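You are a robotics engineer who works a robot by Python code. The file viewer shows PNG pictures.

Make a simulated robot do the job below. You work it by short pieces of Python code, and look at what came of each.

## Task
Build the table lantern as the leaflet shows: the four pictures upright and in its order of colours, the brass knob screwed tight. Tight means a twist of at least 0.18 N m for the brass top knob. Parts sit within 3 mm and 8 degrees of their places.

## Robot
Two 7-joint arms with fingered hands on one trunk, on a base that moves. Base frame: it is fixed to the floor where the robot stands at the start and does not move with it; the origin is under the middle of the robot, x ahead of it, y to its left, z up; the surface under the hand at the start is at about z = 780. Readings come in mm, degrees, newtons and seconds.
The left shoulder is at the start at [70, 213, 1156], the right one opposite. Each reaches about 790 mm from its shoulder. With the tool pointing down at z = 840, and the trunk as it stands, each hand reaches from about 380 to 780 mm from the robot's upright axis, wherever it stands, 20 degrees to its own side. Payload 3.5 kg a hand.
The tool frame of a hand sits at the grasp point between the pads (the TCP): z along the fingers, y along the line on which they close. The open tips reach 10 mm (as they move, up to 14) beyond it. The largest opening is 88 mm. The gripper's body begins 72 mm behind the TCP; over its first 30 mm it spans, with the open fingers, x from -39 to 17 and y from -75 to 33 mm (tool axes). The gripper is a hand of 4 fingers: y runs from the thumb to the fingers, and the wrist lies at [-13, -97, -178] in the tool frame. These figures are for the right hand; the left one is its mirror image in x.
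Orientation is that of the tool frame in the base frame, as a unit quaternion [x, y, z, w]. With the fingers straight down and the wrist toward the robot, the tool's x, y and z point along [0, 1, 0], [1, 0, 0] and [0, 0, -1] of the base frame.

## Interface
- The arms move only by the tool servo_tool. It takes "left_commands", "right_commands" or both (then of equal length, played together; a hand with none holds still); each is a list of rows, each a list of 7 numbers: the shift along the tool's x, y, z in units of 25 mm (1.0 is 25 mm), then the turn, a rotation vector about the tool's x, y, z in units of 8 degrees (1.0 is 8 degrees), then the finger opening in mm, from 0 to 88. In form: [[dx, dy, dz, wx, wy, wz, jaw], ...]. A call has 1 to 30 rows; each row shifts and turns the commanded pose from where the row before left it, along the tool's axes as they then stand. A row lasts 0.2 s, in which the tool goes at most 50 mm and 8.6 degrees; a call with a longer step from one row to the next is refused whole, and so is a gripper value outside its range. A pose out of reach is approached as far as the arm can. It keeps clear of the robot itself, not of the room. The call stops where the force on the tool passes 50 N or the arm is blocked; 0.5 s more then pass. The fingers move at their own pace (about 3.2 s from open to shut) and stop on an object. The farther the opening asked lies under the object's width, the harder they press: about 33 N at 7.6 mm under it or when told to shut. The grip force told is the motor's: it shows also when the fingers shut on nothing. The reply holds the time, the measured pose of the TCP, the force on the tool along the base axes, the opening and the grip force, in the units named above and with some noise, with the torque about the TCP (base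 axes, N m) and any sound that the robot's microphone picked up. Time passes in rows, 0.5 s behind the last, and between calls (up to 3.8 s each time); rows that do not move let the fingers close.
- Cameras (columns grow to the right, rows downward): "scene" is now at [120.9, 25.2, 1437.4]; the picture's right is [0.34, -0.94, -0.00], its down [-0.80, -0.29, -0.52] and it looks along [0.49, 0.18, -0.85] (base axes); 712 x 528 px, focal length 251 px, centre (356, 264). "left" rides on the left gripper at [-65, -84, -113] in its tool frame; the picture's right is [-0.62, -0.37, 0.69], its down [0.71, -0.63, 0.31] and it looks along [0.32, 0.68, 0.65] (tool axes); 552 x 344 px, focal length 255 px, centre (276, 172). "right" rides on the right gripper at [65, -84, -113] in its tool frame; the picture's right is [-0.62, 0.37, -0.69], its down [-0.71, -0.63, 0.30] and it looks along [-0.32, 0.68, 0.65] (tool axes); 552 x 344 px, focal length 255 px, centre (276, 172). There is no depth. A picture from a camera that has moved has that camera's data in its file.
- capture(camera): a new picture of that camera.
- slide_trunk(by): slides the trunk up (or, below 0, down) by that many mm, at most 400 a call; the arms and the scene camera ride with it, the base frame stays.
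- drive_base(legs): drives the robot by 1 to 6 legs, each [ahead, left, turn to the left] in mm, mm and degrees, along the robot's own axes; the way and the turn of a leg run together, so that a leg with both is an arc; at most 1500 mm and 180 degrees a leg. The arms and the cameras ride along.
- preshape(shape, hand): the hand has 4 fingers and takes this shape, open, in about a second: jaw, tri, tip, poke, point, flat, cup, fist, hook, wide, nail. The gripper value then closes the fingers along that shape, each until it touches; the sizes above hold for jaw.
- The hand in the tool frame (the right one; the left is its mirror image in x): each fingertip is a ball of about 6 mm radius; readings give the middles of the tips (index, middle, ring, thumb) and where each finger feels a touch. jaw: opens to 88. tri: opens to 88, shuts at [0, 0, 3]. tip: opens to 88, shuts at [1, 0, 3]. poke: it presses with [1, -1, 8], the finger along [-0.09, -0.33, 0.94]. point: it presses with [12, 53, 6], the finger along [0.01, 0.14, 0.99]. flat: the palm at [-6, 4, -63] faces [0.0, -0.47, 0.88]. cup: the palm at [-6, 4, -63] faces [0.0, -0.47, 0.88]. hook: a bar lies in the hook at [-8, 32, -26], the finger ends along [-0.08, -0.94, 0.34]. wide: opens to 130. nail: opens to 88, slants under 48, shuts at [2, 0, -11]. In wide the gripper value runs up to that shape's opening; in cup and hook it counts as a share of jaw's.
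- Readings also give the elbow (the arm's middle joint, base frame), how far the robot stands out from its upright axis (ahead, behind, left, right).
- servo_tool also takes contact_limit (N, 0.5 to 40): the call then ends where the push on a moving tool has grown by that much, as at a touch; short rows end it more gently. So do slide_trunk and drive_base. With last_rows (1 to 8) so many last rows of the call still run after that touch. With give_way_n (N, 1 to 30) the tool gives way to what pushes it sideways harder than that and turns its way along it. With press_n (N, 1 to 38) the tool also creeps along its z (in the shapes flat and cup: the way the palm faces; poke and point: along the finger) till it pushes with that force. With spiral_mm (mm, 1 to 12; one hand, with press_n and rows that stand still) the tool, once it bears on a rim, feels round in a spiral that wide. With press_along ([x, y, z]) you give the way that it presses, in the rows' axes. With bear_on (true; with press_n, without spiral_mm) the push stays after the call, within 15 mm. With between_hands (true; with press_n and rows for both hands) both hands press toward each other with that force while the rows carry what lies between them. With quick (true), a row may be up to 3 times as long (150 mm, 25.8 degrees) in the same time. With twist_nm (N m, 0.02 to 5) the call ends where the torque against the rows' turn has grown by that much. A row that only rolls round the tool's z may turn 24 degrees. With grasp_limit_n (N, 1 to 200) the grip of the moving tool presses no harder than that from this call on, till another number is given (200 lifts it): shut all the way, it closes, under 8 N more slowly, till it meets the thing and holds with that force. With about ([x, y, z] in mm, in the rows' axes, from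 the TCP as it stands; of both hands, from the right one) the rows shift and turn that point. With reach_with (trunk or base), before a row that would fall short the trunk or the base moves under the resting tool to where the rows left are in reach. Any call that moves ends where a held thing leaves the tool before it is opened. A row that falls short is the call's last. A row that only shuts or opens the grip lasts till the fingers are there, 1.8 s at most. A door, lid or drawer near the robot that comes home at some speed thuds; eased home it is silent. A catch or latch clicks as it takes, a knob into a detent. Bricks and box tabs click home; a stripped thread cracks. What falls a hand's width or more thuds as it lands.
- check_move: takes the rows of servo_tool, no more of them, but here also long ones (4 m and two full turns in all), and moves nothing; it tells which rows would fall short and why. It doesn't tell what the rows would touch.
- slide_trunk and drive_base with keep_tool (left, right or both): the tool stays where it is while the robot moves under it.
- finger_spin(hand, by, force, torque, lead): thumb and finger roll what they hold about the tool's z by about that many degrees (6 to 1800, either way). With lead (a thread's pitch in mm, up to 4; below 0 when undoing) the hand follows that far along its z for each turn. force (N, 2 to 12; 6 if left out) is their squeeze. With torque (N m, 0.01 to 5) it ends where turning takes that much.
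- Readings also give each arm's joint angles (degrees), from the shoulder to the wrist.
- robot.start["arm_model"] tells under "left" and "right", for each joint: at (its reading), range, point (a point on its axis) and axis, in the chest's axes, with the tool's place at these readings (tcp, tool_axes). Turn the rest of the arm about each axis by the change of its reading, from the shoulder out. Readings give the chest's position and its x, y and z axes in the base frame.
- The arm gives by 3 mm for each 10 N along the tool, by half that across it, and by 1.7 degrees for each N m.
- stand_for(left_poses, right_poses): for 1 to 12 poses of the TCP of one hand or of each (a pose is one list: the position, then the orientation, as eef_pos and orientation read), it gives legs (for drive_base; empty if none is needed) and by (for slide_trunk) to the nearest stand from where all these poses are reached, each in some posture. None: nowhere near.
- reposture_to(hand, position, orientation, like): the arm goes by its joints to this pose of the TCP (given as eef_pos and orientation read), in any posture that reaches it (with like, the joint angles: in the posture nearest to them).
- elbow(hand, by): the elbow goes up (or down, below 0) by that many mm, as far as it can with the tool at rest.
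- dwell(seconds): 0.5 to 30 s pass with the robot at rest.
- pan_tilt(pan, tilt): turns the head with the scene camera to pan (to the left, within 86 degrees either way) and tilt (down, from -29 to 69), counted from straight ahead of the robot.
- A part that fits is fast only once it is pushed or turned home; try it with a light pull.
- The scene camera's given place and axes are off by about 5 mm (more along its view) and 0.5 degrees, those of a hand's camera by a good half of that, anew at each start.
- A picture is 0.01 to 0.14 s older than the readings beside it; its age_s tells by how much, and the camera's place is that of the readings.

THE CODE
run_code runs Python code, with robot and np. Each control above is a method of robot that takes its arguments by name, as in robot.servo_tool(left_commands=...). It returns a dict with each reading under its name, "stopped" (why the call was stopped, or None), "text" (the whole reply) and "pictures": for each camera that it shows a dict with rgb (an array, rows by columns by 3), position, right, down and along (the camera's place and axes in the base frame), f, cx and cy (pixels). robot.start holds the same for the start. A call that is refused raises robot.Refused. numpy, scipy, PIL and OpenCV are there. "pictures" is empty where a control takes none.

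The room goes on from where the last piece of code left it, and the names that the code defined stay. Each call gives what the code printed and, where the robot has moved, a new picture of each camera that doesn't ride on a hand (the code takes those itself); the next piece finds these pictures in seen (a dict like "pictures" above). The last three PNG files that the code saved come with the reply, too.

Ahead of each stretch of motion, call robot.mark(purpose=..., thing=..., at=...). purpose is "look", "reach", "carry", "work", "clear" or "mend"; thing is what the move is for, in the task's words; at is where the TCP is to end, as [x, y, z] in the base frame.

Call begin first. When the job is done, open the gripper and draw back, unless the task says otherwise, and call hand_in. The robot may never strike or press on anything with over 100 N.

Request:
begin()

```text
The code runs in /workdir/runs/start0.
t: 0.0
left_eef_pos: [445.3, 349.1, 1026.6]
left_orientation: [0.706, 0.708, -0.001, -0.001]
left_wrist_force: [0.6, -0.3, 0.3]
left_moment: [-0.01, 0.0, 0.02]
left_width: 87.4
left_gripper_force: 0.1
left_shape: jaw
left_fingertips: [[-4.3, 49.2, 2.1], [9.1, 50.1, 2.4], [22.8, 50.4, -0.1], [0.4, -50.5, 0.5]]
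left_joint angles: [149.2, -7.1, -50.4, 125.1, -48.1, 0.8, -19.8]
left_elbow: [238.9, 197.8, 1402.3]
right_eef_pos: [485.9, -85.3, 1131.1]
right_orientation: [0.707, 0.707, -0.001, 0.0]
right_wrist_force: [0.2, -0.9, 0.4]
right_moment: [-0.01, 0.01, 0.04]
right_width: 87.4
right_gripper_force: 0.0
right_shape: jaw
right_fingertips: [[5.1, 49.4, 1.7], [-9.6, 50.3, 3.4], [-23.7, 50.6, 0.0], [0.3, -50.0, 1.4]]
right_joint angles: [155.1, 17.0, 52.0, 111.2, 53.9, -15.2, 0.0]
right_elbow: [204.3, -274.4, 1411.2]
trunk travel left (down, up): [-719.0, 121.0]
robot x, y, heading: [0.3, -0.4, -0.3]
stands out: [550.0, 265.0, 409.0, 344.0]
chest position: [2.6, 0.5, 1156.0]
chest axes: [[1.0, 0.0, -0.0027], [0.0, 1.0, -0.0004], [0.0027, 0.0004, 1.0]]
head pan, tilt: [20.1, 58.4]
at 0 s; pictures: scene
```

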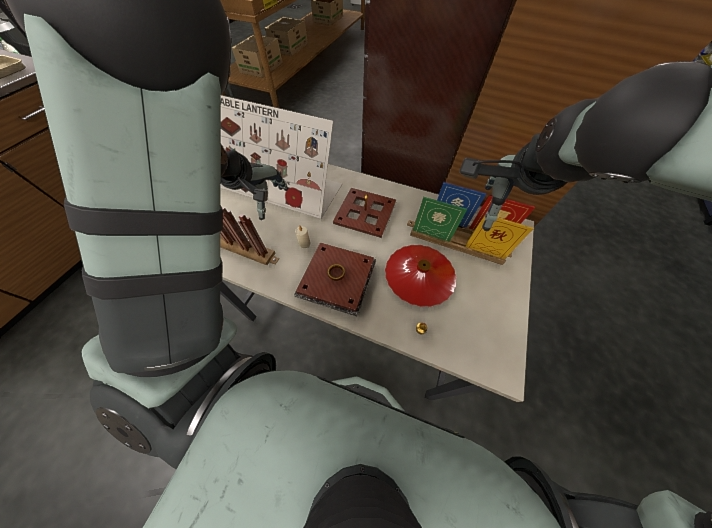

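```python
from PIL import Image
import json
print(robot.start.keys())
def save(p,name,scale=1,box=None):
    im=Image.fromarray(p['rgb'])
    if box: im=im.crop(box)
    im=im.resize((int(im.width*scale),int(im.height*scale)),Image.LANCZOS)
    im.save(name)
P={}
for c in ['scene','left','right']:
    r=robot.capture(camera=c)
    P[c]=r['pictures'][c]
    print(c,{k:v for k,v in P[c].items() if k!='rgb'})
save(P['scene'],'s.png',4,(200,80,560,360))
save(P['left'],'l.png',2)
save(P['right'],'r.png',2)
print(robot.start['arm_model'])
print(r['text'])
```

```text
dict_keys(['stopped', 'text', 't', 'left_eef_pos', 'left_orientation', 'left_wrist_force', 'left_moment', 'left_width', 'left_gripper_force', 'left_shape', 'left_fingertips', 'left_joint angles', 'left_elbow', 'right_eef_pos', 'right_orientation', 'right_wrist_force', 'right_moment', 'right_width', 'right_gripper_force', 'right_shape', 'right_fingertips', 'right_joint angles', 'right_elbow', 'trunk travel left (down, up)', 'robot x, y, heading', 'stands out', 'chest position', 'chest axes', 'head pan, tilt', 'pictures', 'arm_model'])
scene {'position': array([ 120.9,   25.2, 1437.4]), 'right': array([ 3.432e-01, -9.393e-01, -5.000e-04]), 'down': array([-0.8018, -0.2926, -0.5211]), 'along': array([ 0.4893,  0.1792, -0.8535]), 'f': 250.6, 'cx': 356.0, 'cy': 264.0, 'age_s': 0.082}
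left {'position': array([ 360.1,  286. , 1140.7]), 'right': array([-0.371 , -0.6197, -0.6916]), 'down': array([-0.6306,  0.7148, -0.3022]), 'along': array([ 0.6818,  0.324 , -0.656 ]), 'f': 255.1, 'cx': 276.0, 'cy': 172.0, 'age_s': 0.081}
right {'position': array([ 402.4,  -18. , 1244.1]), 'right': array([ 0.3685, -0.6192,  0.6934]), 'down': array([-0.6301, -0.7148, -0.3035]), 'along': array([ 0.6835, -0.325 , -0.6536]), 'f': 255.1, 'cx': 276.0, 'cy': 172.0, 'age_s': 0.087}
{'left': {'at': [149.19, -7.09, -50.45, 125.12, -48.09, 0.78, -19.84], 'range': [[-66.0, 170.0], [-23.0, 147.0], [-147.0, 147.0], [2.0, 144.0], [-84.0, 84.0], [-115.0, 115.0], [-172.0, 172.0]], 'point': [[66.9, 144.9, 0.4], [66.9, 212.4, 0.4], [111.7, 201.4, 76.0], [233.5, 198.0, 245.3], [298.9, 362.3, 108.7], [342.0, 361.9, 50.6], [375.3, 362.0, 6.8]], 'axis': [[0.0, -1.0, -0.0004], [-0.8603, -0.0002, 0.5099], [-0.506, 0.1238, -0.8536], [-0.6232, 0.6317, 0.461], [0.7569, 0.339, 0.5587], [0.27, -0.9408, 0.205], [-0.6053, -0.0003, 0.796]], 'slides': [False, False, False, False, False, False, False], 'tcp': [439.6, 349.4, -126.8], 'tool_axes': [[0.0001, 1.0, 0.0004], [1.0, -0.0001, 0.0044], [0.0044, 0.0004, -1.0]]}, 'right': {'at': [155.12, 17.0, 52.0, 111.2, 53.93, -15.16, 0.0], 'range': [[-66.0, 170.0], [-23.0, 147.0], [-147.0, 147.0], [2.0, 144.0], [-84.0, 84.0], [-115.0, 115.0], [-172.0, 172.0]], 'point': [[66.9, -145.9, 0.3], [66.9, -213.4, 0.2], [102.3, -239.3, 77.1], [203.9, -278.0, 255.1], [324.9, -98.9, 198.5], [382.2, -98.8, 154.4], [415.5, -98.8, 110.6]], 'axis': [[0.0, -1.0, -0.0004], [0.9083, 0.0002, -0.4183], [0.4, -0.2927, 0.8685], [-0.6405, 0.5886, 0.4934], [-0.6101, 0.0003, -0.7923], [0.0, -1.0, -0.0005], [0.6053, 0.0004, -0.796]], 'slides': [False, False, False, False, False, False, False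], 'tcp': [479.9, -86.1, -23.0], 'tool_axes': [[-0.0001, 1.0, 0.0004], [1.0, 0.0001, 0.0044], [0.0044, 0.0004, -1.0]]}}
taken
at 0 s; pictures: s.png, l.png, r.png
```

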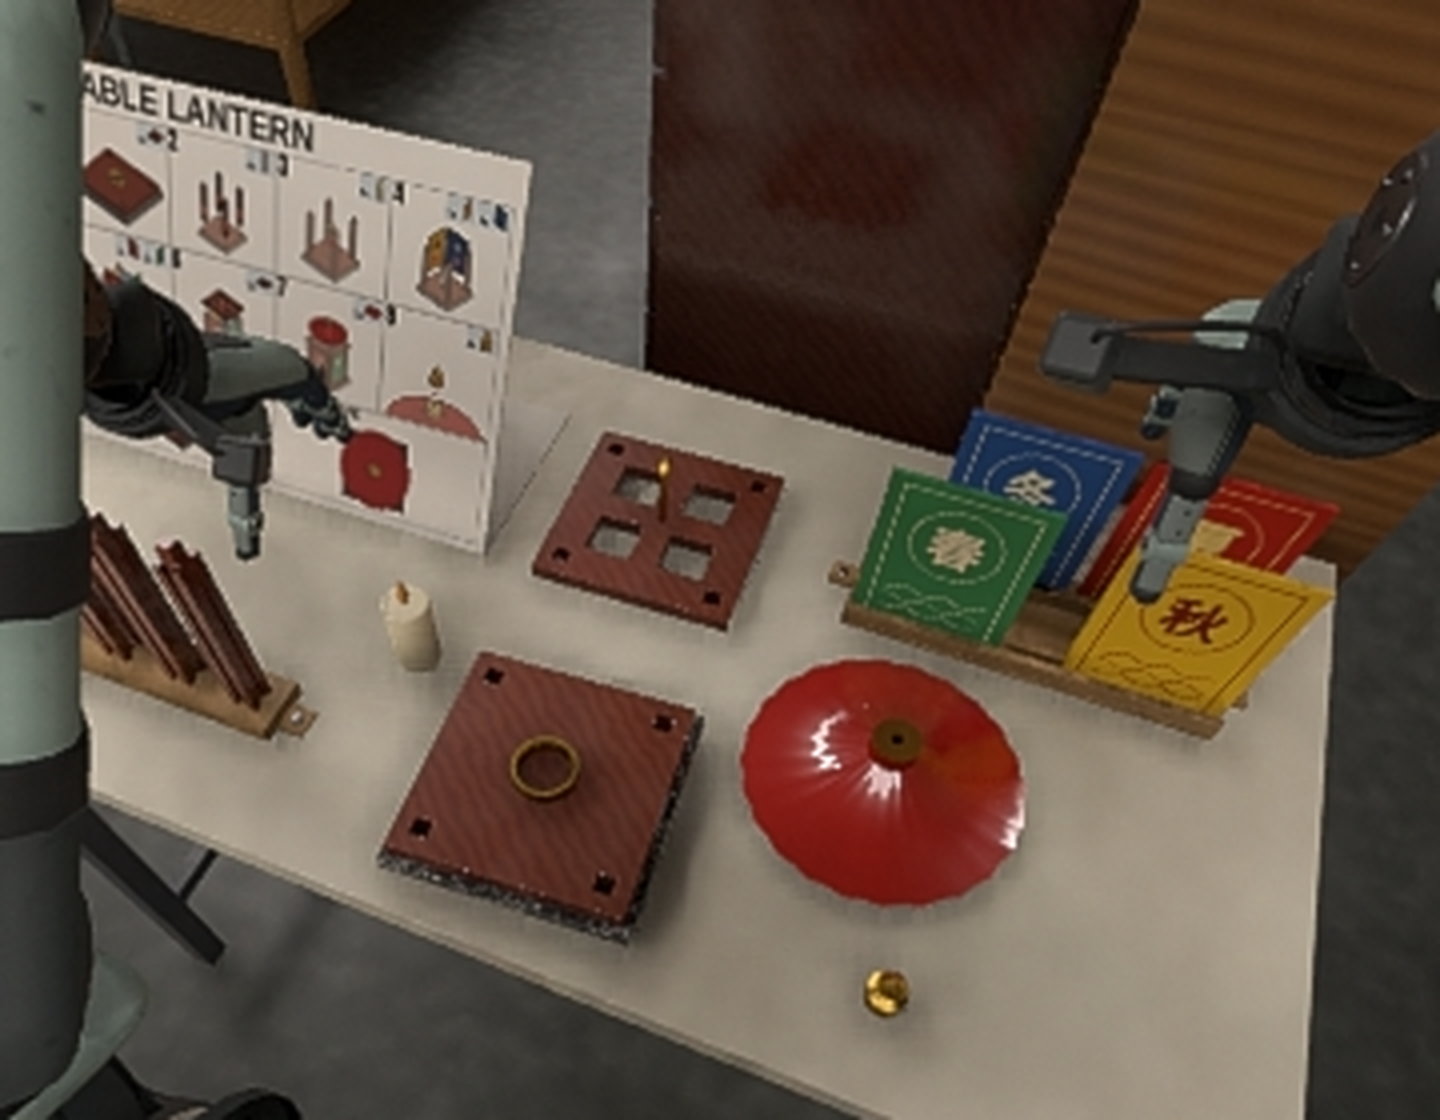

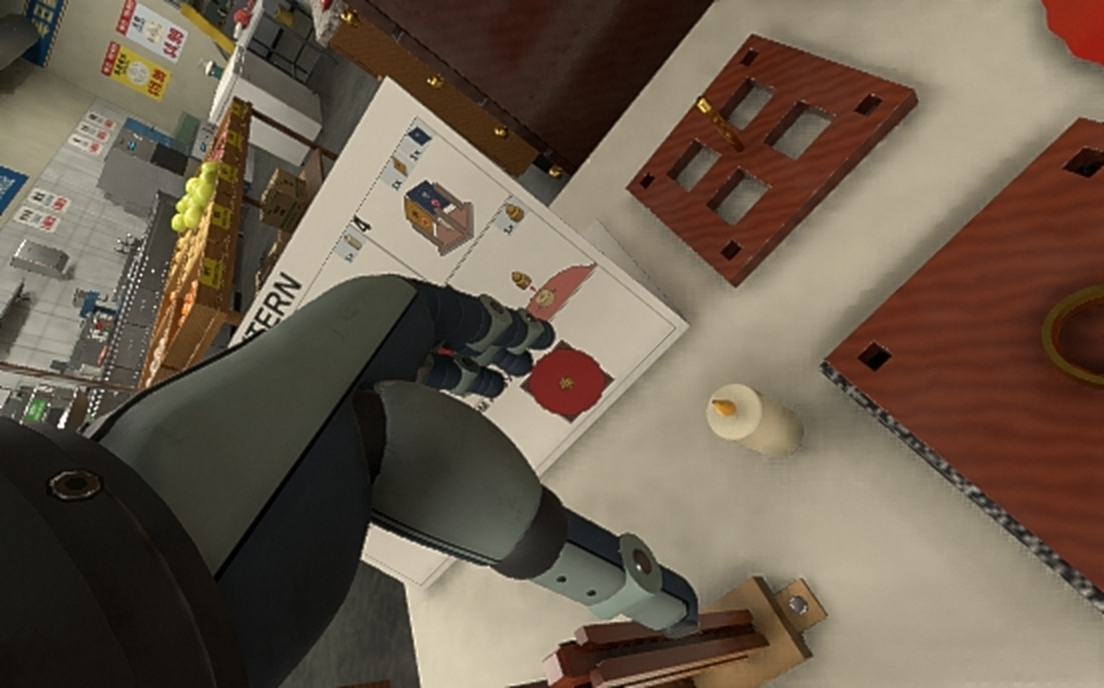

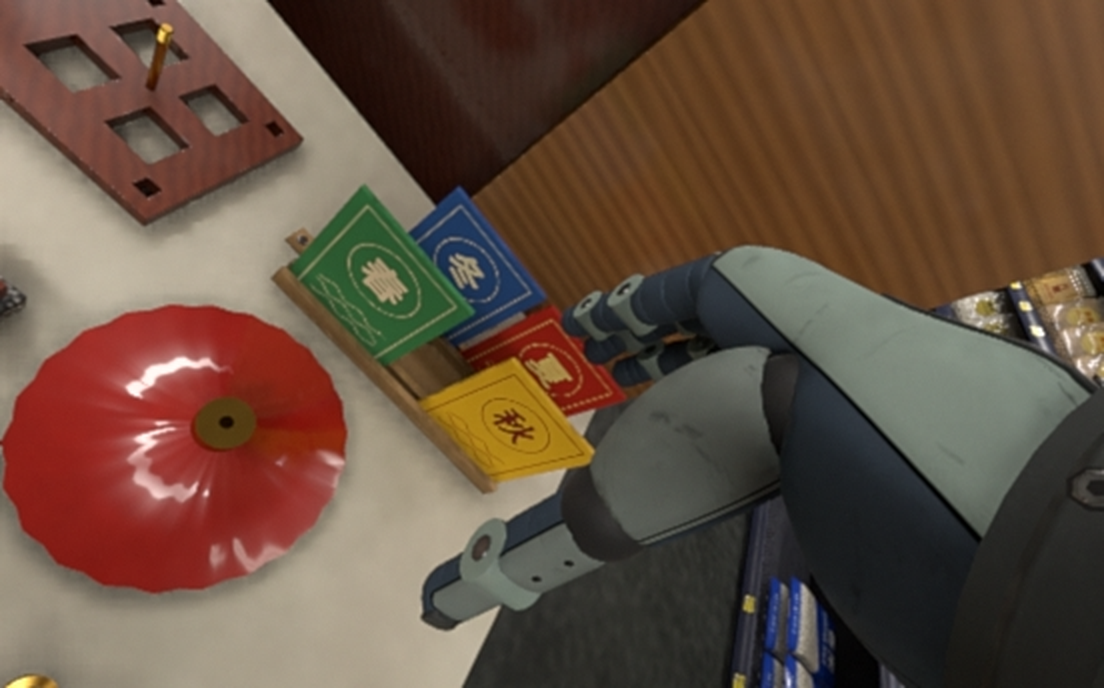

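```python
from scipy.spatial.transform import Rotation as Rot
import cv2
np.set_printoptions(precision=1,suppress=True,linewidth=150)
def ray(p,u,v):
    d=p['along']+p['right']*(u-p['cx'])/p['f']+p['down']*(v-p['cy'])/p['f']
    return np.array(p['position'],float),d/np.linalg.norm(d)
def onz(p,u,v,z):
    o,d=ray(p,u,v); return o+d*(z-o[2])/d[2]
def proj(p,X):
    d=np.array(X,float)-p['position']
    return np.stack([p['cx']+p['f']*(d@p['right'])/(d@p['along']),p['cy']+p['f']*(d@p['down'])/(d@p['along'])],-1)
def tri(obs):
    A=np.zeros((3,3));b=np.zeros(3);R=[]
    for p,u,v in obs:
        o,d=ray(p,u,v);M=np.eye(3)-np.outer(d,d);A+=M;b+=M@o;R.append((o,d))
    X=np.linalg.solve(A,b)
    return X,[round(float(np.linalg.norm(np.cross(X-o,d))),1) for o,d in R]
S0,L0,R0=P['scene'],P['left'],P['right']
def s4(x,y): return (S0,200+x/4,80+y/4)
def l2(x,y): return (L0,x/2,y/2)
def r2(x,y): return (R0,x/2,y/2)
print('frame pin top',tri([s4(664,466),l2(703,103),r2(165,31)]))
print('frame pin bot',tri([s4(662,520),l2(741,148),r2(152,87)]))
print('frame hole nearR',tri([s4(711,597),l2(868,103),r2(147,188)]))
print('frame hole farR',tri([s4(758,486),l2(749,57),r2(275,128)]))
print('frame hole nearL',tri([s4(561,554),l2(731,249)]))
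print('frame hole farL',tri([s4(616,449),l2(647,180)]))
print('base hole farL',tri([s4(493,676),l2(874,355)]))
print('base hole farR',tri([s4(663,722),l2(1085,162)]))
print('candle flame',tri([s4(401,585),l2(715,403)]))
print('roof top',tri([s4(897,739),r2(226,422)]))
print('green TL',tri([s4(895,467),r2(363,185)]))
print('green TR',tri([s4(1066,512),r2(474,312)]))
print('yellow TR',tri([s4(1332,591),r2(594,455)]))
print('blue TL',tri([s4(975,410),r2(460,187)]))
print('blue TR',tri([s4(1145,454),r2(547,297)]))
print('red TR',tri([s4(1340,508),r2(626,398)]))
print('leaf BR',tri([s4(483,553),l2(689,325)]))
print('leaf TR',tri([s4(531,161),l2(389,76)]))
print('knob',onz(*s4(886,992),790))
print('post rack',onz(*s4(300,685),790),onz(*s4(270,735),790))
for pt in [(493,676),(663,722),(421,827),(604,884),(545,767)]: print(onz(*s4(*pt),815))
save(S0,'s.png',8,(200,90,340,280))
save(L0,'l.png',4,(110,20,360,260))
```

```text
frame pin top (array([708.9, 207.3, 855.2]), [2.0, 1.8, 3.1])
frame pin bot (array([709.9, 206.5, 789.9]), [1.0, 2.3, 2.1])
frame hole nearR (array([639.4, 138.8, 792.5]), [1.4, 1.6, 0.3])
frame hole farR (array([777.4, 138.6, 791. ]), [0.3, 1.7, 1.7])
frame hole nearL (array([644.4, 274.7, 786.3]), [2.2, 2.2])
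frame hole farL (array([783. , 275.3, 785.1]), [0.8, 0.8])
base hole farL (array([493.1, 269.3, 810.9]), [2.8, 2.8])
base hole farR (array([498. , 134.4, 810.8]), [3.0, 3.0])
candle flame (array([516.8, 349.9, 856.6]), [3.8, 3.8])
roof top (array([527.6, -30.4, 837.7]), [1.3, 1.3])
green TL (array([679.8,  28.7, 938.3]), [1.3, 1.3])
green TR (array([676. , -91.9, 939.2]), [2.4, 2.4])
yellow TR (array([ 662.2, -257.4,  942.9]), [2.1, 2.1])
blue TL (array([797.5, -16. , 907.8]), [2.2, 2.2])
blue TR (array([ 747.9, -135.3,  944.5]), [3.2, 3.2])
red TR (array([ 725.1, -254.8,  957.5]), [3.8, 3.8])
leaf BR (array([631. , 343.7, 774.2]), [2.9, 2.9])
leaf TR (array([ 785.8,  340.5, 1036.1]), [0.9, 0.9])
knob [366.4 -67.3 790. ]
post rack [449.1 414.9 790. ] [400.9 413.3 790. ]
[493.7 267.  815. ]
[498.8 133.1 815. ]
[360.7 262.1 815. ]
[364.4 128.7 815. ]
[434. 200. 815.]
at 0 s; pictures: s.png, l.png
```

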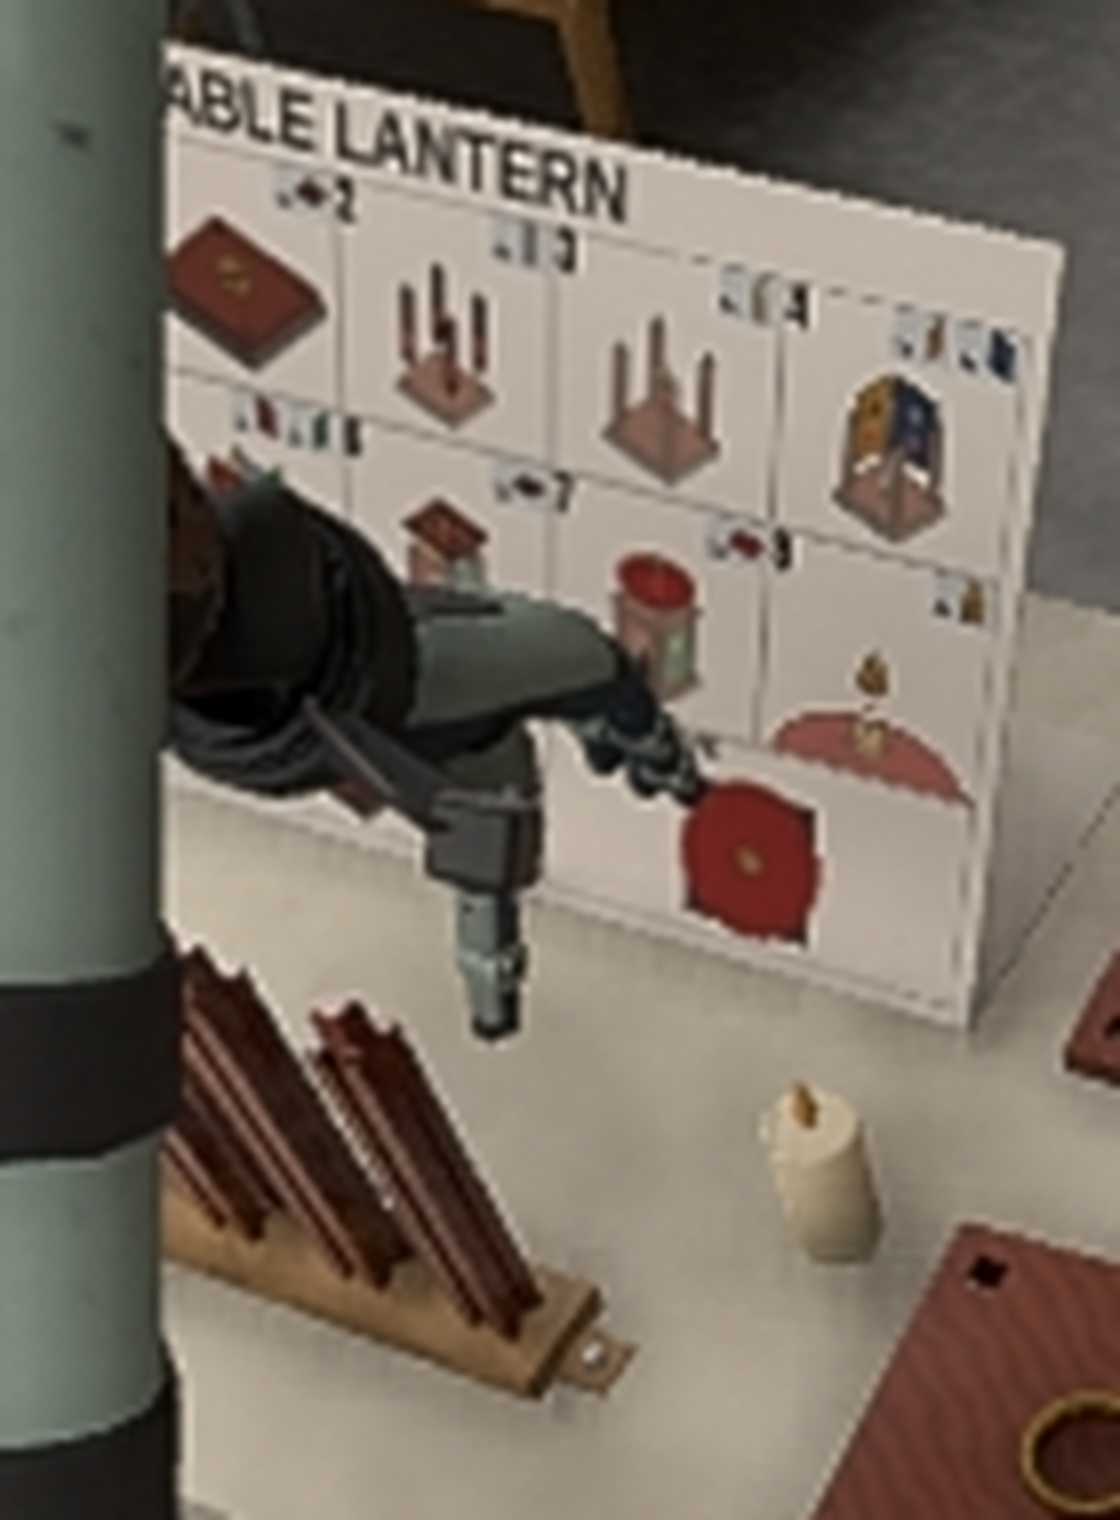

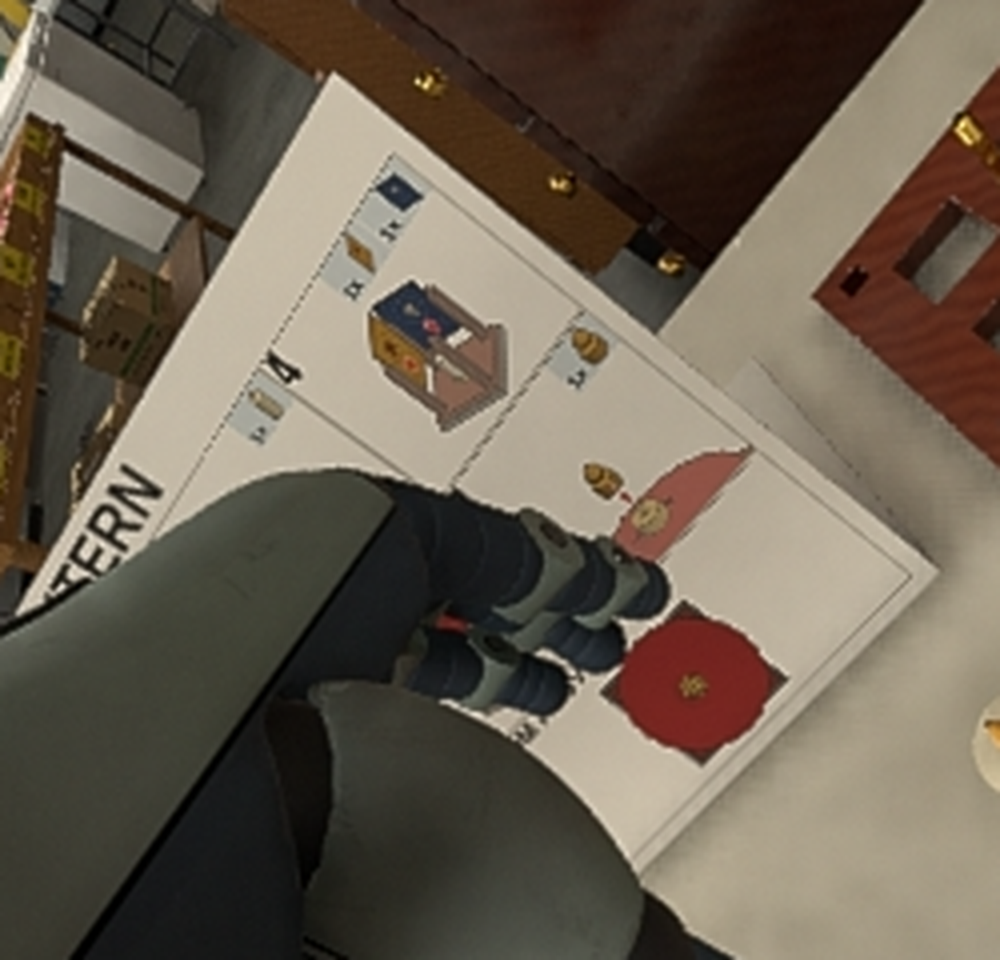

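```python
from scipy.spatial.transform import Slerp
from scipy.optimize import least_squares
RD=np.array([[0,1,0],[1,0,0],[0,0,-1.]])
def Ry(yaw,pitch=0,roll=0):
    # yaw about base z; pitch>0: fingers tilt forward (toward tool +y)
    return Rot.from_euler('z',yaw,degrees=True).as_matrix()@RD@Rot.from_euler('x',-pitch,degrees=True).as_matrix()@Rot.from_euler('y',roll,degrees=True).as_matrix()
def pose7(p,R): return [float(x) for x in p]+[float(x) for x in Rot.from_matrix(R).as_quat()]
print(Ry(0,30)[:,2])
print('post1 top',tri([(S0,200+355/8,90+1020/8),l2(565,665)]), onz(S0,200+505/8,90+1310/8,797),onz(S0,200+378/8,90+1262/8,797),onz(S0,200+250/8,90+1215/8,797))
Lp=[pose7([425,445,930],Ry(0)),pose7([425,610,930],Ry(0)),pose7([425,610,1040],Ry(0)),pose7([360,130,950],Ry(0)),pose7([360,265,950],Ry(0)),pose7([495,130,950],Ry(0)),pose7([430,200,860],Ry(-35))]
print(robot.stand_for(left_poses=Lp))
for nm,ps in dict(grab=[pose7([680,-30,925],Ry(0)),pose7([740,-200,925],Ry(0)),pose7([740,-200,1100],Ry(0))],
   front=[pose7([362,197,1120],Ry(0)),pose7([362,197,950],Ry(0))],back=[pose7([497,200,1120],Ry(0)),pose7([497,200,950],Ry(0))],
   left=[pose7([430,265,1120],Ry(90)),pose7([430,265,950],Ry(90))],right=[pose7([430,130,1120],Ry(90)),pose7([430,130,950],Ry(90))],
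   knob=[pose7([366,-67,790],Ry(0)),pose7([430,200,1040],Ry(45))]).items():
    print(nm,robot.stand_for(right_poses=ps)['text'])
```

```text
[ 0.5  0.  -0.9]
post1 top (array([405.8, 410. , 995.1]), [2.8, 2.8]) [424.9 440.3 797. ] [427.5 498.6 797. ] [429.7 558.8 797. ]
{'stopped': None, 'text': 'legs: [[-75.0, 75.0, 0.0]]\nby: 0.0', 'legs': [[-75.0, 75.0, 0.0]], 'by': 0.0, 'pictures': {}}
grab legs: [[150.0, 0.0, 0.0]]
by: 0.0
front legs: [[0.0, 150.0, 0.0]]
by: 0.0
back legs: [[0.0, 150.0, 0.0]]
by: 0.0
left legs: [[75.0, 75.0, 0.0]]
by: 0.0
right legs: []
by: 0.0
knob legs: []
by: 0.0
at 0 s; pictures: scene
```

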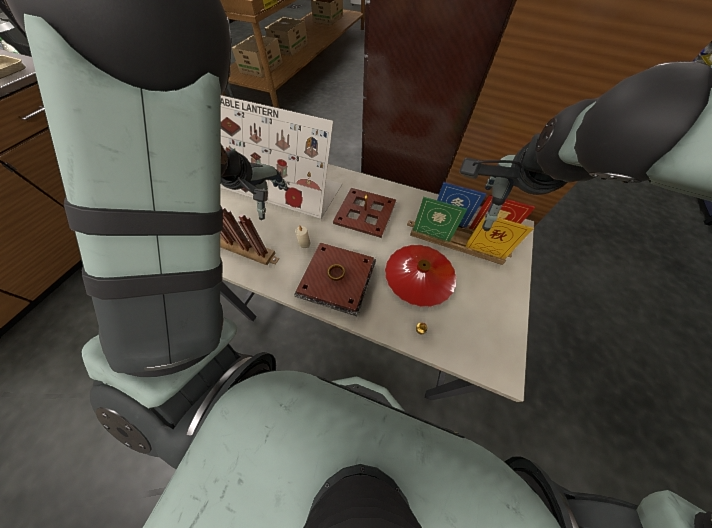

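```python
for z in [940,950,960,970]: print(onz(S0,200+355/8,90+1020/8,z),onz(*l2(565,665),z))
AM=robot.start['arm_model']
def fk(hand,q,full=False):
    m=AM[hand];R=np.eye(3);t=np.zeros(3);pts=[];axs=[]
    for i in range(7):
        a=np.array(m['axis'][i]);a=a/np.linalg.norm(a);p=np.array(m['point'][i])
        pts.append(R@p+t);axs.append(R@a)
        th=np.radians(q[i]-m['at'][i]);K=np.array([[0,-a[2],a[1]],[a[2],0,-a[0]],[-a[1],a[0],0]])
        Ri=np.eye(3)+np.sin(th)*K+(1-np.cos(th))*K@K
        t=t+R@(p-Ri@p);R=R@Ri
    X=R@np.array(m['tcp'])+t;RR=R@np.array(m['tool_axes']).T
    if full: return X,RR,np.array(pts),np.array(axs)
    return X,RR
def ik(hand,p,R,q0,n=60):
    lo,hi=np.array(AM[hand]['range']).T;q=np.array(q0,float);mid=(lo+hi)/2;half=(hi-lo)/2
    for it in range(n):
        X,RR,pts,axs=fk(hand,q,True)
        e=np.r_[(p-X)/200,Rot.from_matrix(R@RR.T).as_rotvec()]
        J=np.r_[np.cross(axs,X-pts).T/200,axs.T]
        Jp=J.T@np.linalg.inv(J@J.T+1e-3*np.eye(6))
        g=-((q-mid)/half)**7*0.3*(it<n-10)
        dq=Jp@e+(np.eye(7)-Jp@J)@g
        dq*=min(1,0.4/max(1e-9,abs(dq).max()))
        q=np.clip(q+np.degrees(dq),lo,hi)
    X,RR,pts,axs=fk(hand,q,True)
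    err=np.linalg.norm(p-X)+200*np.linalg.norm(Rot.from_matrix(R@RR.T).as_rotvec())
    return q,err,np.minimum(q-lo,hi-q).min(),pts
rng=np.random.default_rng(0)
def sols(hand,p,R,stand=(0,0,0),cz=1156,N=10):
    Rz=Rot.from_euler('z',stand[2],degrees=True).as_matrix();o=np.array([stand[0]+3,stand[1],cz])
    pc=Rz.T@(np.array(p)-o);Rc=Rz.T@R
    lo,hi=np.array(AM[hand]['range']).T;out=[]
    for k in range(N):
        q0=AM[hand]['at'] if k==0 else lo+(hi-lo)*rng.random(7)
        q,e,m,pts=ik(hand,pc,Rc,q0)
        if e<2 and not any(abs(q-o_[0]).max()<15 for o_ in out): out.append((q,m,Rz@pts[3]+o,k))
    return out
for p,y in [([425,610,940],0),([425,445,940],0),([360,130,960],0),([360,265,960],0),([360,130,960],-90),([360,265,960],-90),([425,610,940],-90),([425,445,940],-90)]:
    print(p,y)
    for s in sols('left',p,Ry(y)): print('   ',s[0],round(s[1]),s[2],s[3])
```

```text
[439.9 453.8 940. ] [424.1 462.1 940. ]
[433.5 445.2 950. ] [420.9 453.3 950. ]
[427.1 436.5 960. ] [417.8 444.6 960. ]
[420.6 427.9 970. ] [414.6 435.8 970. ]
[425, 610, 940] 0
    [132.1  42.2 -55.8  73.5 -54.4 -13.8 -28.9] 30 [ 230.8  428.2 1280.8] 0
    [  50.4   24.2 -112.7   80.4   11.7  108.1  121.8] 7 [ 276.5  357.6 1001. ] 1
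    [  92.3   91.6   92.8   71.9   59.7  -10.3 -106.9] 24 [  90.3  508.2 1158.8] 3
    [-36.5 132.7 132.3  77.4 -37.5 -21.4 -40.8] 14 [ 194.8  443.9 1293.5] 5
[425, 445, 940] 0
    [133.8  14.  -55.7 114.2 -54.1   7.5 -33.6] 30 [ 283.1  306.9 1339.6] 0
    [ 97.6  95.8  87.8 113.6  59.8   9.3 -74.8] 24 [  68.8  508.9 1155.3] 1
    [115.1  96.2  72.2 113.3  62.1  10.1 -75.5] 22 [  69.8  508.8 1146.7] 5
    [ -46.6   82.8 -123.8  113.    64.9   11.1  -76.4] 19 [  71.5  508.2 1135.8] 9
[360, 130, 960] 0
[360, 265, 960] 0
[360, 130, 960] -90
    [147.8   4.2 -11.3 128.7 -42.1 -21.6 -86.7] 15 [ 250.1  239.7 1390.3] 0
    [136.3  50.2  37.6 129.2  24.6 -23.1 -98.8] 15 [ 225.9  427.9 1287.4] 2
    [ 104.3   60.7   81.8  128.2   52.9  -20.3 -103.7] 16 [ 235.1  455.6 1194.8] 5
[360, 265, 960] -90
    [142.6  10.5 -37.3 119.2 -56.6 -36.5 -98.2] 25 [ 261.9  283.4 1371. ] 0
    [ -50.2  103.3 -126.   118.9   60.5  -35.7 -129.3] 16 [ 150.4  494.2 1201.7] 3
    [ 137.9   75.1   43.7  119.2   56.7  -36.5 -128.4] 25 [ 149.   492.5 1213.3] 9
[425, 610, 940] -90
[425, 445, 940] -90
    [130.8  44.7 -23.8  70.5 -52.1 -67.8 -91.9] 32 [ 239.6  428.2 1268.5] 0
    [116.1  58.4  44.5  57.1  83.3 -60.3 172. ] 0 [ 233.3  453.  1214.2] 5
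at 0 s; pictures: none, as the robot has not moved
```

```python
ST=dict(robot.start)
LOG=[]
def upd(r):
    for k,v in r.items():
        if k!='pictures': ST[k]=v
    LOG.append(r); return r
def cur(hand): return np.array(ST[hand+'_eef_pos'],float),Rot.from_quat(ST[hand+'_orientation']).as_matrix()
JAW={'left':88.,'right':88.}
def plan(p0,R0_,wps,vmax=35,wmax=7.5,acc=14,blend=40):
    # wps: list of (p,R); corners are rounded; returns list of poses
    Ps=[np.array(p0,float)]+[np.array(w[0],float) for w in wps]
    Rs=[R0_]
    for w in wps: Rs.append(w[1] if w[1] is not None else Rs[-1])
    k=vmax/wmax
    seg=[max(np.linalg.norm(Ps[i+1]-Ps[i]),k*np.degrees(Rot.from_matrix(Rs[i].T@Rs[i+1]).magnitude()),1e-3) for i in range(len(wps))]
    s=np.r_[0,np.cumsum(seg)];L=s[-1];sl=Slerp(s,Rot.from_matrix(np.array(Rs)));Ps=np.array(Ps)
    lin=lambda u: np.array([np.interp(u,s,Ps[:,j]) for j in range(3)])
    def at(u):
        u=min(max(u,0),L)
        for i in range(1,len(s)-1):
            b=min(blend,seg[i-1]/2,seg[i]/2)
            if abs(u-s[i])<b:
                t=(u-s[i]+b)/(2*b);A,B=lin(s[i]-b),lin(s[i]+b)
                Ra=sl(s[i]-b+t*b);Rb=sl(s[i]+t*b)
                return (1-t)**2*A+2*t*(1-t)*Ps[i]+t*t*B,(Ra*Rot.from_rotvec(t*(Ra.inv()*Rb).as_rotvec())).as_matrix()
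        return lin(u),sl(u).as_matrix()
    n=1
    while True:
        v=np.array([min(vmax,acc*(i+0.7),acc*(n-i-0.3)) for i in range(n)])
        if v.sum()>=L: break
        n+=1
    return [at(u) for u in np.cumsum(v)*L/v.sum()]
def rows_from(p,R,poses,jaw):
    rows=[]
    for i,(p1,R1) in enumerate(poses):
        j=jaw[i] if hasattr(jaw,'__len__') else jaw
        rows.append([float(x) for x in np.r_[R.T@(p1-p)/25,np.degrees(Rot.from_matrix(R.T@R1).as_rotvec())/8,j]])
        p,R=p1,R1
    return rows
def ypr(R):
    yaw=np.degrees(np.arctan2(R[1,1],R[0,1]));return np.round([yaw,np.degrees(np.arcsin(R[0,2])),np.degrees(np.arcsin(R[1,2]))],2)
def rep(hand,r=None):
    p,R=cur(hand)
    print(f"t={ST['t']} {hand} p={p} yaw,tiltx,tilty={list(map(float,ypr(R)))} F={ST[hand+'_wrist_force']} M={ST[hand+'_moment']} w={ST[hand+'_width']} g={ST[hand+'_gripper_force']} stopped={ST['stopped']}")
    if r is not None:
        for ln in r['text'].split('\n'):
            if not any(k in ln for k in ['eef_pos','orientation','wrist_force','moment','_width','gripper_force','_shape','fingertips','joint angles','elbow','trunk travel','heading','stands out','chest','head pan']) and not ln.startswith('t:'): print('   >',ln)
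def mk(hand,wps,jaw=None,**kw):
    p,R=cur(hand)
    return rows_from(p,R,plan(p,R,wps,**kw),JAW[hand] if jaw is None else jaw)
def chk(hand,wps,jaw=None,**kw):
    rows=mk(hand,wps,jaw,**kw);print(len(rows),robot.check_move(**{hand+'_commands':rows[:30]})['text'])
def go(hand,wps,jaw=None,pk={},hold=0,**kw):
    rows=mk(hand,wps,jaw,**pk)
    if jaw is not None: JAW[hand]=jaw
    rows+= [[0,0,0,0,0,0,JAW[hand]]]*hold
    for i in range(0,len(rows),30):
        r=upd(robot.servo_tool(**{hand+'_commands':rows[i:i+30]},**kw))
        if r['stopped']: break
    rep(hand,r);return r
PIC={}
def snap(name,cams=('left','scene')):
    for c in cams:
        p=robot.capture(camera=c)['pictures'][c]
        if c!='scene': p['tcp']=cur(c); p['tips']=ST[c+'_fingertips']
        PIC[name+'_'+c[0]]=p
PIC['0_s'],PIC['0_l'],PIC['0_r']=S0,L0,R0
L0['tcp']=cur('left');R0['tcp']=cur('right')
chk('left',[([425,490,1035],Ry(0)),([428,617,1020],Ry(0))],60)
robot.mark(purpose='reach',thing='first post',at=[430,617,940])
r=upd(robot.preshape(shape='tri',hand='left'));print(r['text'])
r=go('left',[([425,490,1035],Ry(0))],60)
print(r['pictures'].keys())
snap('1')
r=go('left',[([428,617,1020],Ry(0))],60)
snap('2')
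print(r['text'])
save(PIC['1_l'],'a.png',2.5);save(PIC['2_l'],'b.png',2.5)
```

```text
10 every row is in reach
left fingertips at the last pose, as now bent (base frame): [[477.0, 613.0, 1019.0], [478.0, 627.0, 1018.0], [478.0, 641.0, 1021.0], [378.0, 618.0, 1020.0]]
t: 0.9
left_eef_pos: [445.5, 349.2, 1026.9]
left_orientation: [0.706, 0.708, -0.002, 0.0]
left_wrist_force: [-0.4, 0.1, 0.1]
left_moment: [-0.06, 0.01, 0.0]
left_width: 86.6
left_gripper_force: 0.0
left_shape: tri
left_fingertips: [[-6.9, 49.3, 2.5], [6.8, 50.1, 2.5], [21.1, -7.3, -42.8], [0.4, -50.5, 0.5]]
left_joint angles: [149.2, -7.1, -50.5, 125.0, -48.1, 0.6, -19.7]
left_elbow: [238.9, 197.8, 1402.3]
right_eef_pos: [485.5, -85.1, 1131.0]
right_orientation: [0.707, 0.707, -0.002, 0.001]
right_wrist_force: [-0.1, 0.0, 0.3]
right_moment: [-0.02, -0.01, -0.01]
right_width: 87.5
right_gripper_force: 0.0
right_shape: jaw
right_fingertips: [[5.1, 49.4, 1.7], [-9.6, 50.3, 3.4], [-23.7, 50.6, 0.0], [0.3, -50.0, 1.4]]
right_joint angles: [155.1, 17.0, 52.0, 111.2, 53.9, -15.2, 0.0]
right_elbow: [204.3, -274.4, 1411.2]
trunk travel left (down, up): [-719.0, 121.0]
robot x, y, heading: [0.3, -0.4, -0.3]
stands out: [550.0, 265.0, 409.0, 344.0]
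chest position: [2.5, 0.5, 1156.0]
chest axes: [[1.0, 0.0, -0.0026], [0.0, 1.0, -0.0004], [0.0026, 0.0004, 1.0]]
head pan, tilt: [20.1, 58.4]
t=3.5 left p=[ 423.1  489.2 1033.8] yaw,tiltx,tilty=[0.16, -0.16, -0.16] F=[0.1, 0.6, -0.2] M=[0.02, 0.02, 0.01] w=61.5 g=0.0 stopped=None
   > left joints allow a turn about the tool's z of: [70.0, -280.0]
dict_keys([])
t=5.2 left p=[ 431.4  620.4 1022.9] yaw,tiltx,tilty=[-0.0, 0.24, 0.08] F=[0.4, 0.7, 0.0] M=[0.0, 0.03, -0.01] w=61.5 g=0.0 stopped=None
   > left joints allow a turn about the tool's z of: [40.0, -170.0]
t: 5.2
left_eef_pos: [431.4, 620.4, 1022.9]
left_orientation: [0.707, 0.707, 0.002, 0.001]
left_wrist_force: [0.4, 0.7, 0.0]
left_moment: [0.0, 0.03, -0.01]
left_width: 61.5
left_gripper_force: 0.0
left_shape: tri
left_fingertips: [[-6.6, 35.6, 3.1], [7.3, 36.0, 3.5], [21.5, -6.1, -45.8], [-0.1, -35.9, 2.6]]
left_joint angles: [145.3, 39.8, -59.2, 70.7, -52.9, -26.0, -25.6]
left_elbow: [201.7, 422.2, 1320.2]
right_eef_pos: [485.9, -84.5, 1130.0]
right_orientation: [0.707, 0.707, -0.002, 0.001]
right_wrist_force: [0.2, 0.1, -0.1]
right_moment: [-0.02, 0.0, -0.02]
right_width: 87.5
right_gripper_force: 0.0
right_shape: jaw
right_fingertips: [[5.1, 49.4, 1.7], [-9.6, 50.3, 3.4], [-23.7, 50.6, 0.0], [0.3, -50.0, 1.4]]
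right_joint angles: [155.1, 17.1, 51.9, 111.3, 53.9, -15.2, -0.1]
right_elbow: [206.8, -277.7, 1410.8]
left joints allow a turn about the tool's z of: [40.0, -170.0]
trunk travel left (down, up): [-719.0, 121.0]
robot x, y, heading: [0.3, -0.4, -0.3]
stands out: [550.0, 265.0, 680.0, 344.0]
chest position: [3.0, 1.9, 1155.9]
chest axes: [[1.0, 0.0, -0.0025], [0.0, 1.0, -0.0016], [0.0025, 0.0016, 1.0]]
head pan, tilt: [20.1, 58.4]
at 5 s; pictures: scene, a.png, b.png
```

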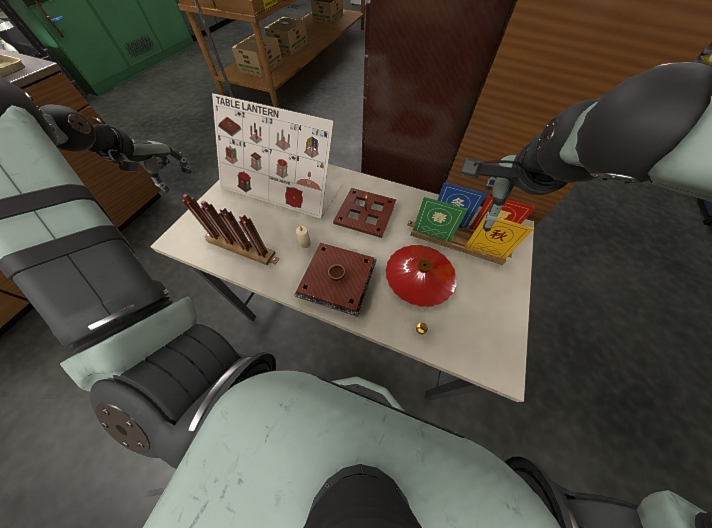

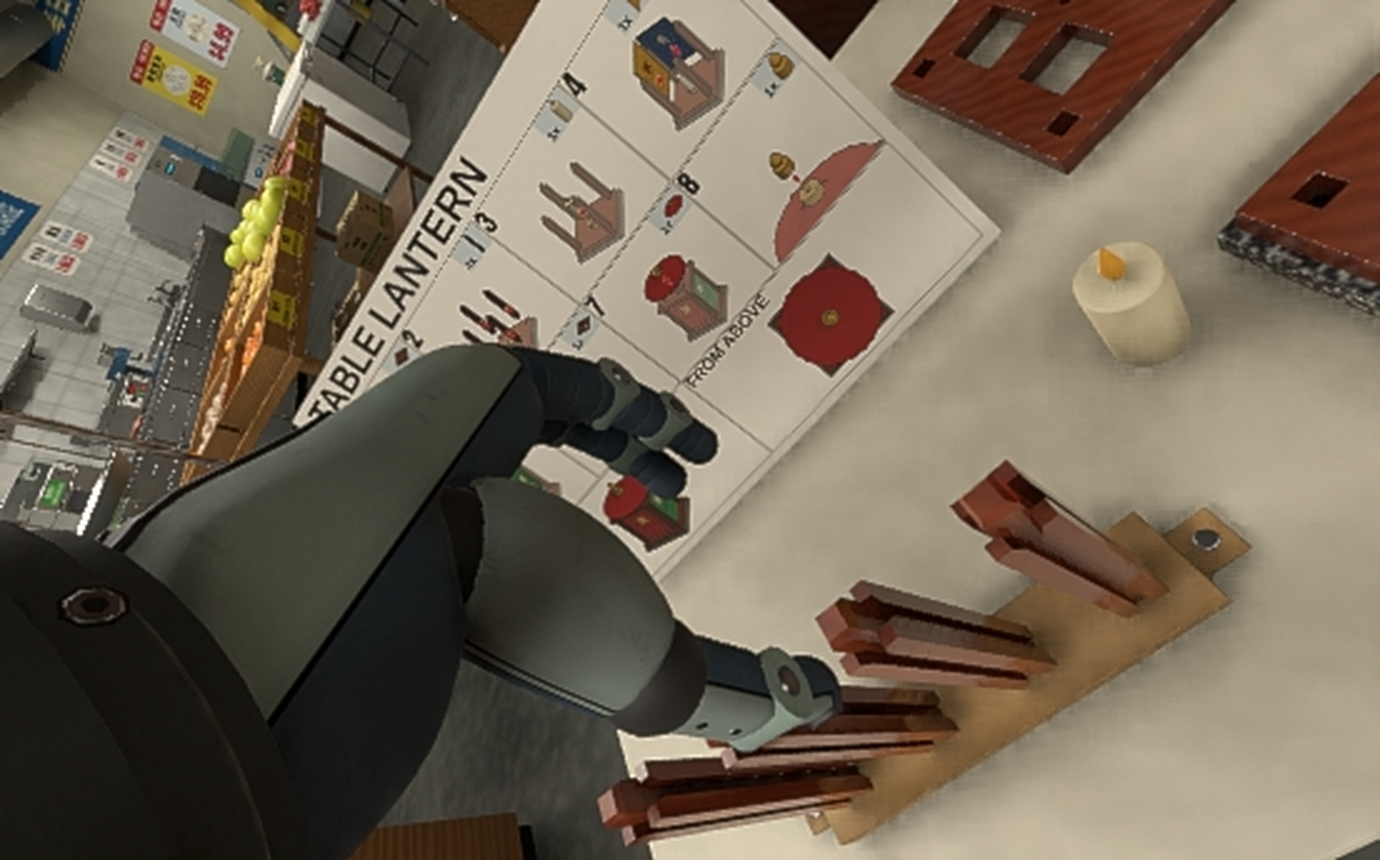

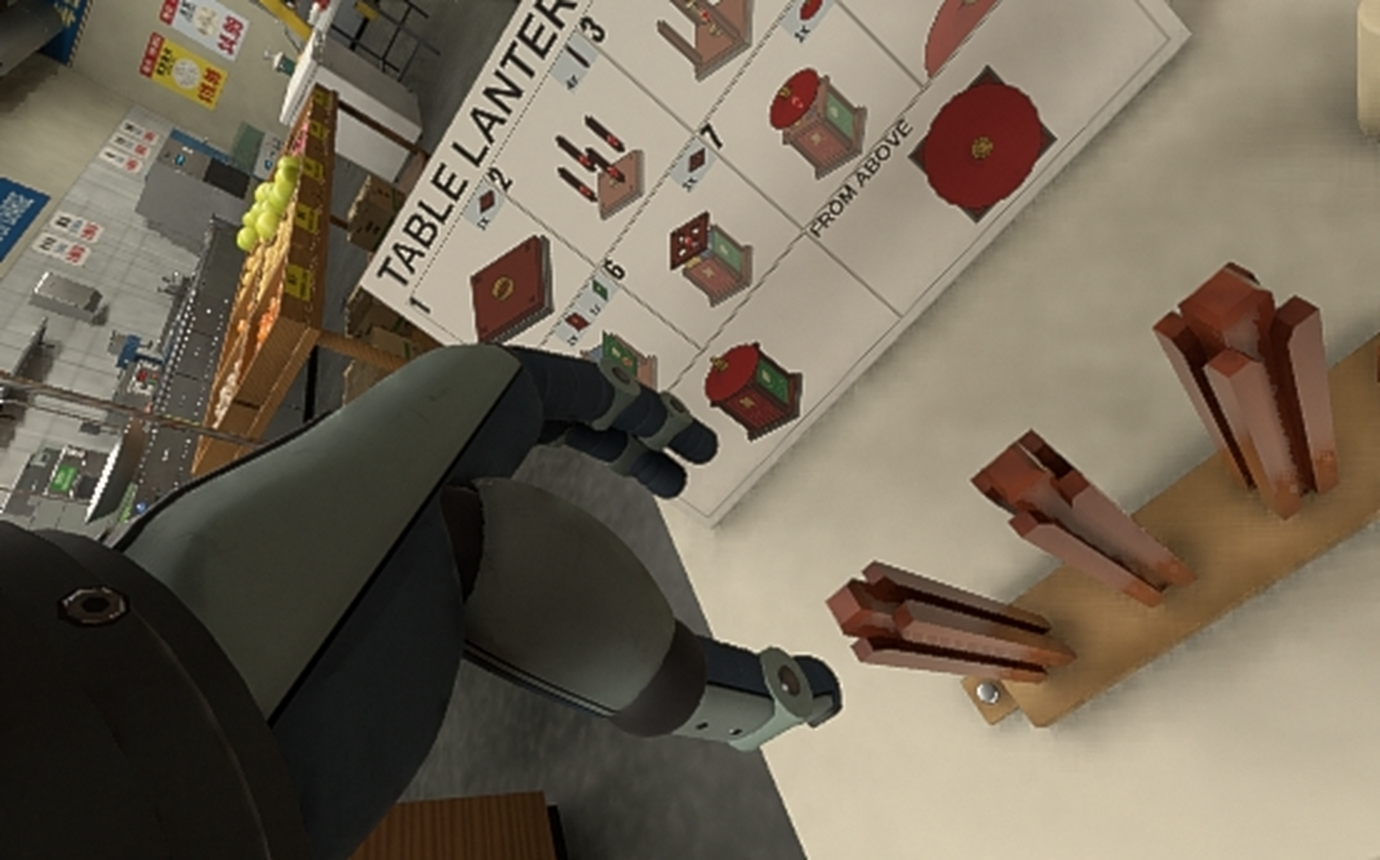

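```python
def rect(p,O,U,V,W,H,s):
    a,b=np.meshgrid(np.arange(int(W*s))/s,np.arange(int(H*s))/s)
    X=np.array(O)+a[...,None]*np.array(U)+b[...,None]*np.array(V)
    uv=proj(p,X).astype(np.float32)-0.5
    return cv2.remap(p['rgb'],uv[...,0],uv[...,1],cv2.INTER_CUBIC)
V=np.array([631-786,0,776-1036.]);Hh=np.linalg.norm(V);V/=Hh
Image.fromarray(rect(PIC['1_l'],[790,730,1040],[0,-1,0],V,400,320,3.5)).save('a.png')
Image.fromarray(rect(PIC['2_l'],[790,730,1040],[0,-1,0],V,400,320,3.5)).save('b.png')
Image.fromarray(rect(PIC['2_s'],[790,730,1040],[0,-1,0],V,400,320,3.5)).save('c.png')
```

```text
at 5 s; pictures: a.png, b.png, c.png
```

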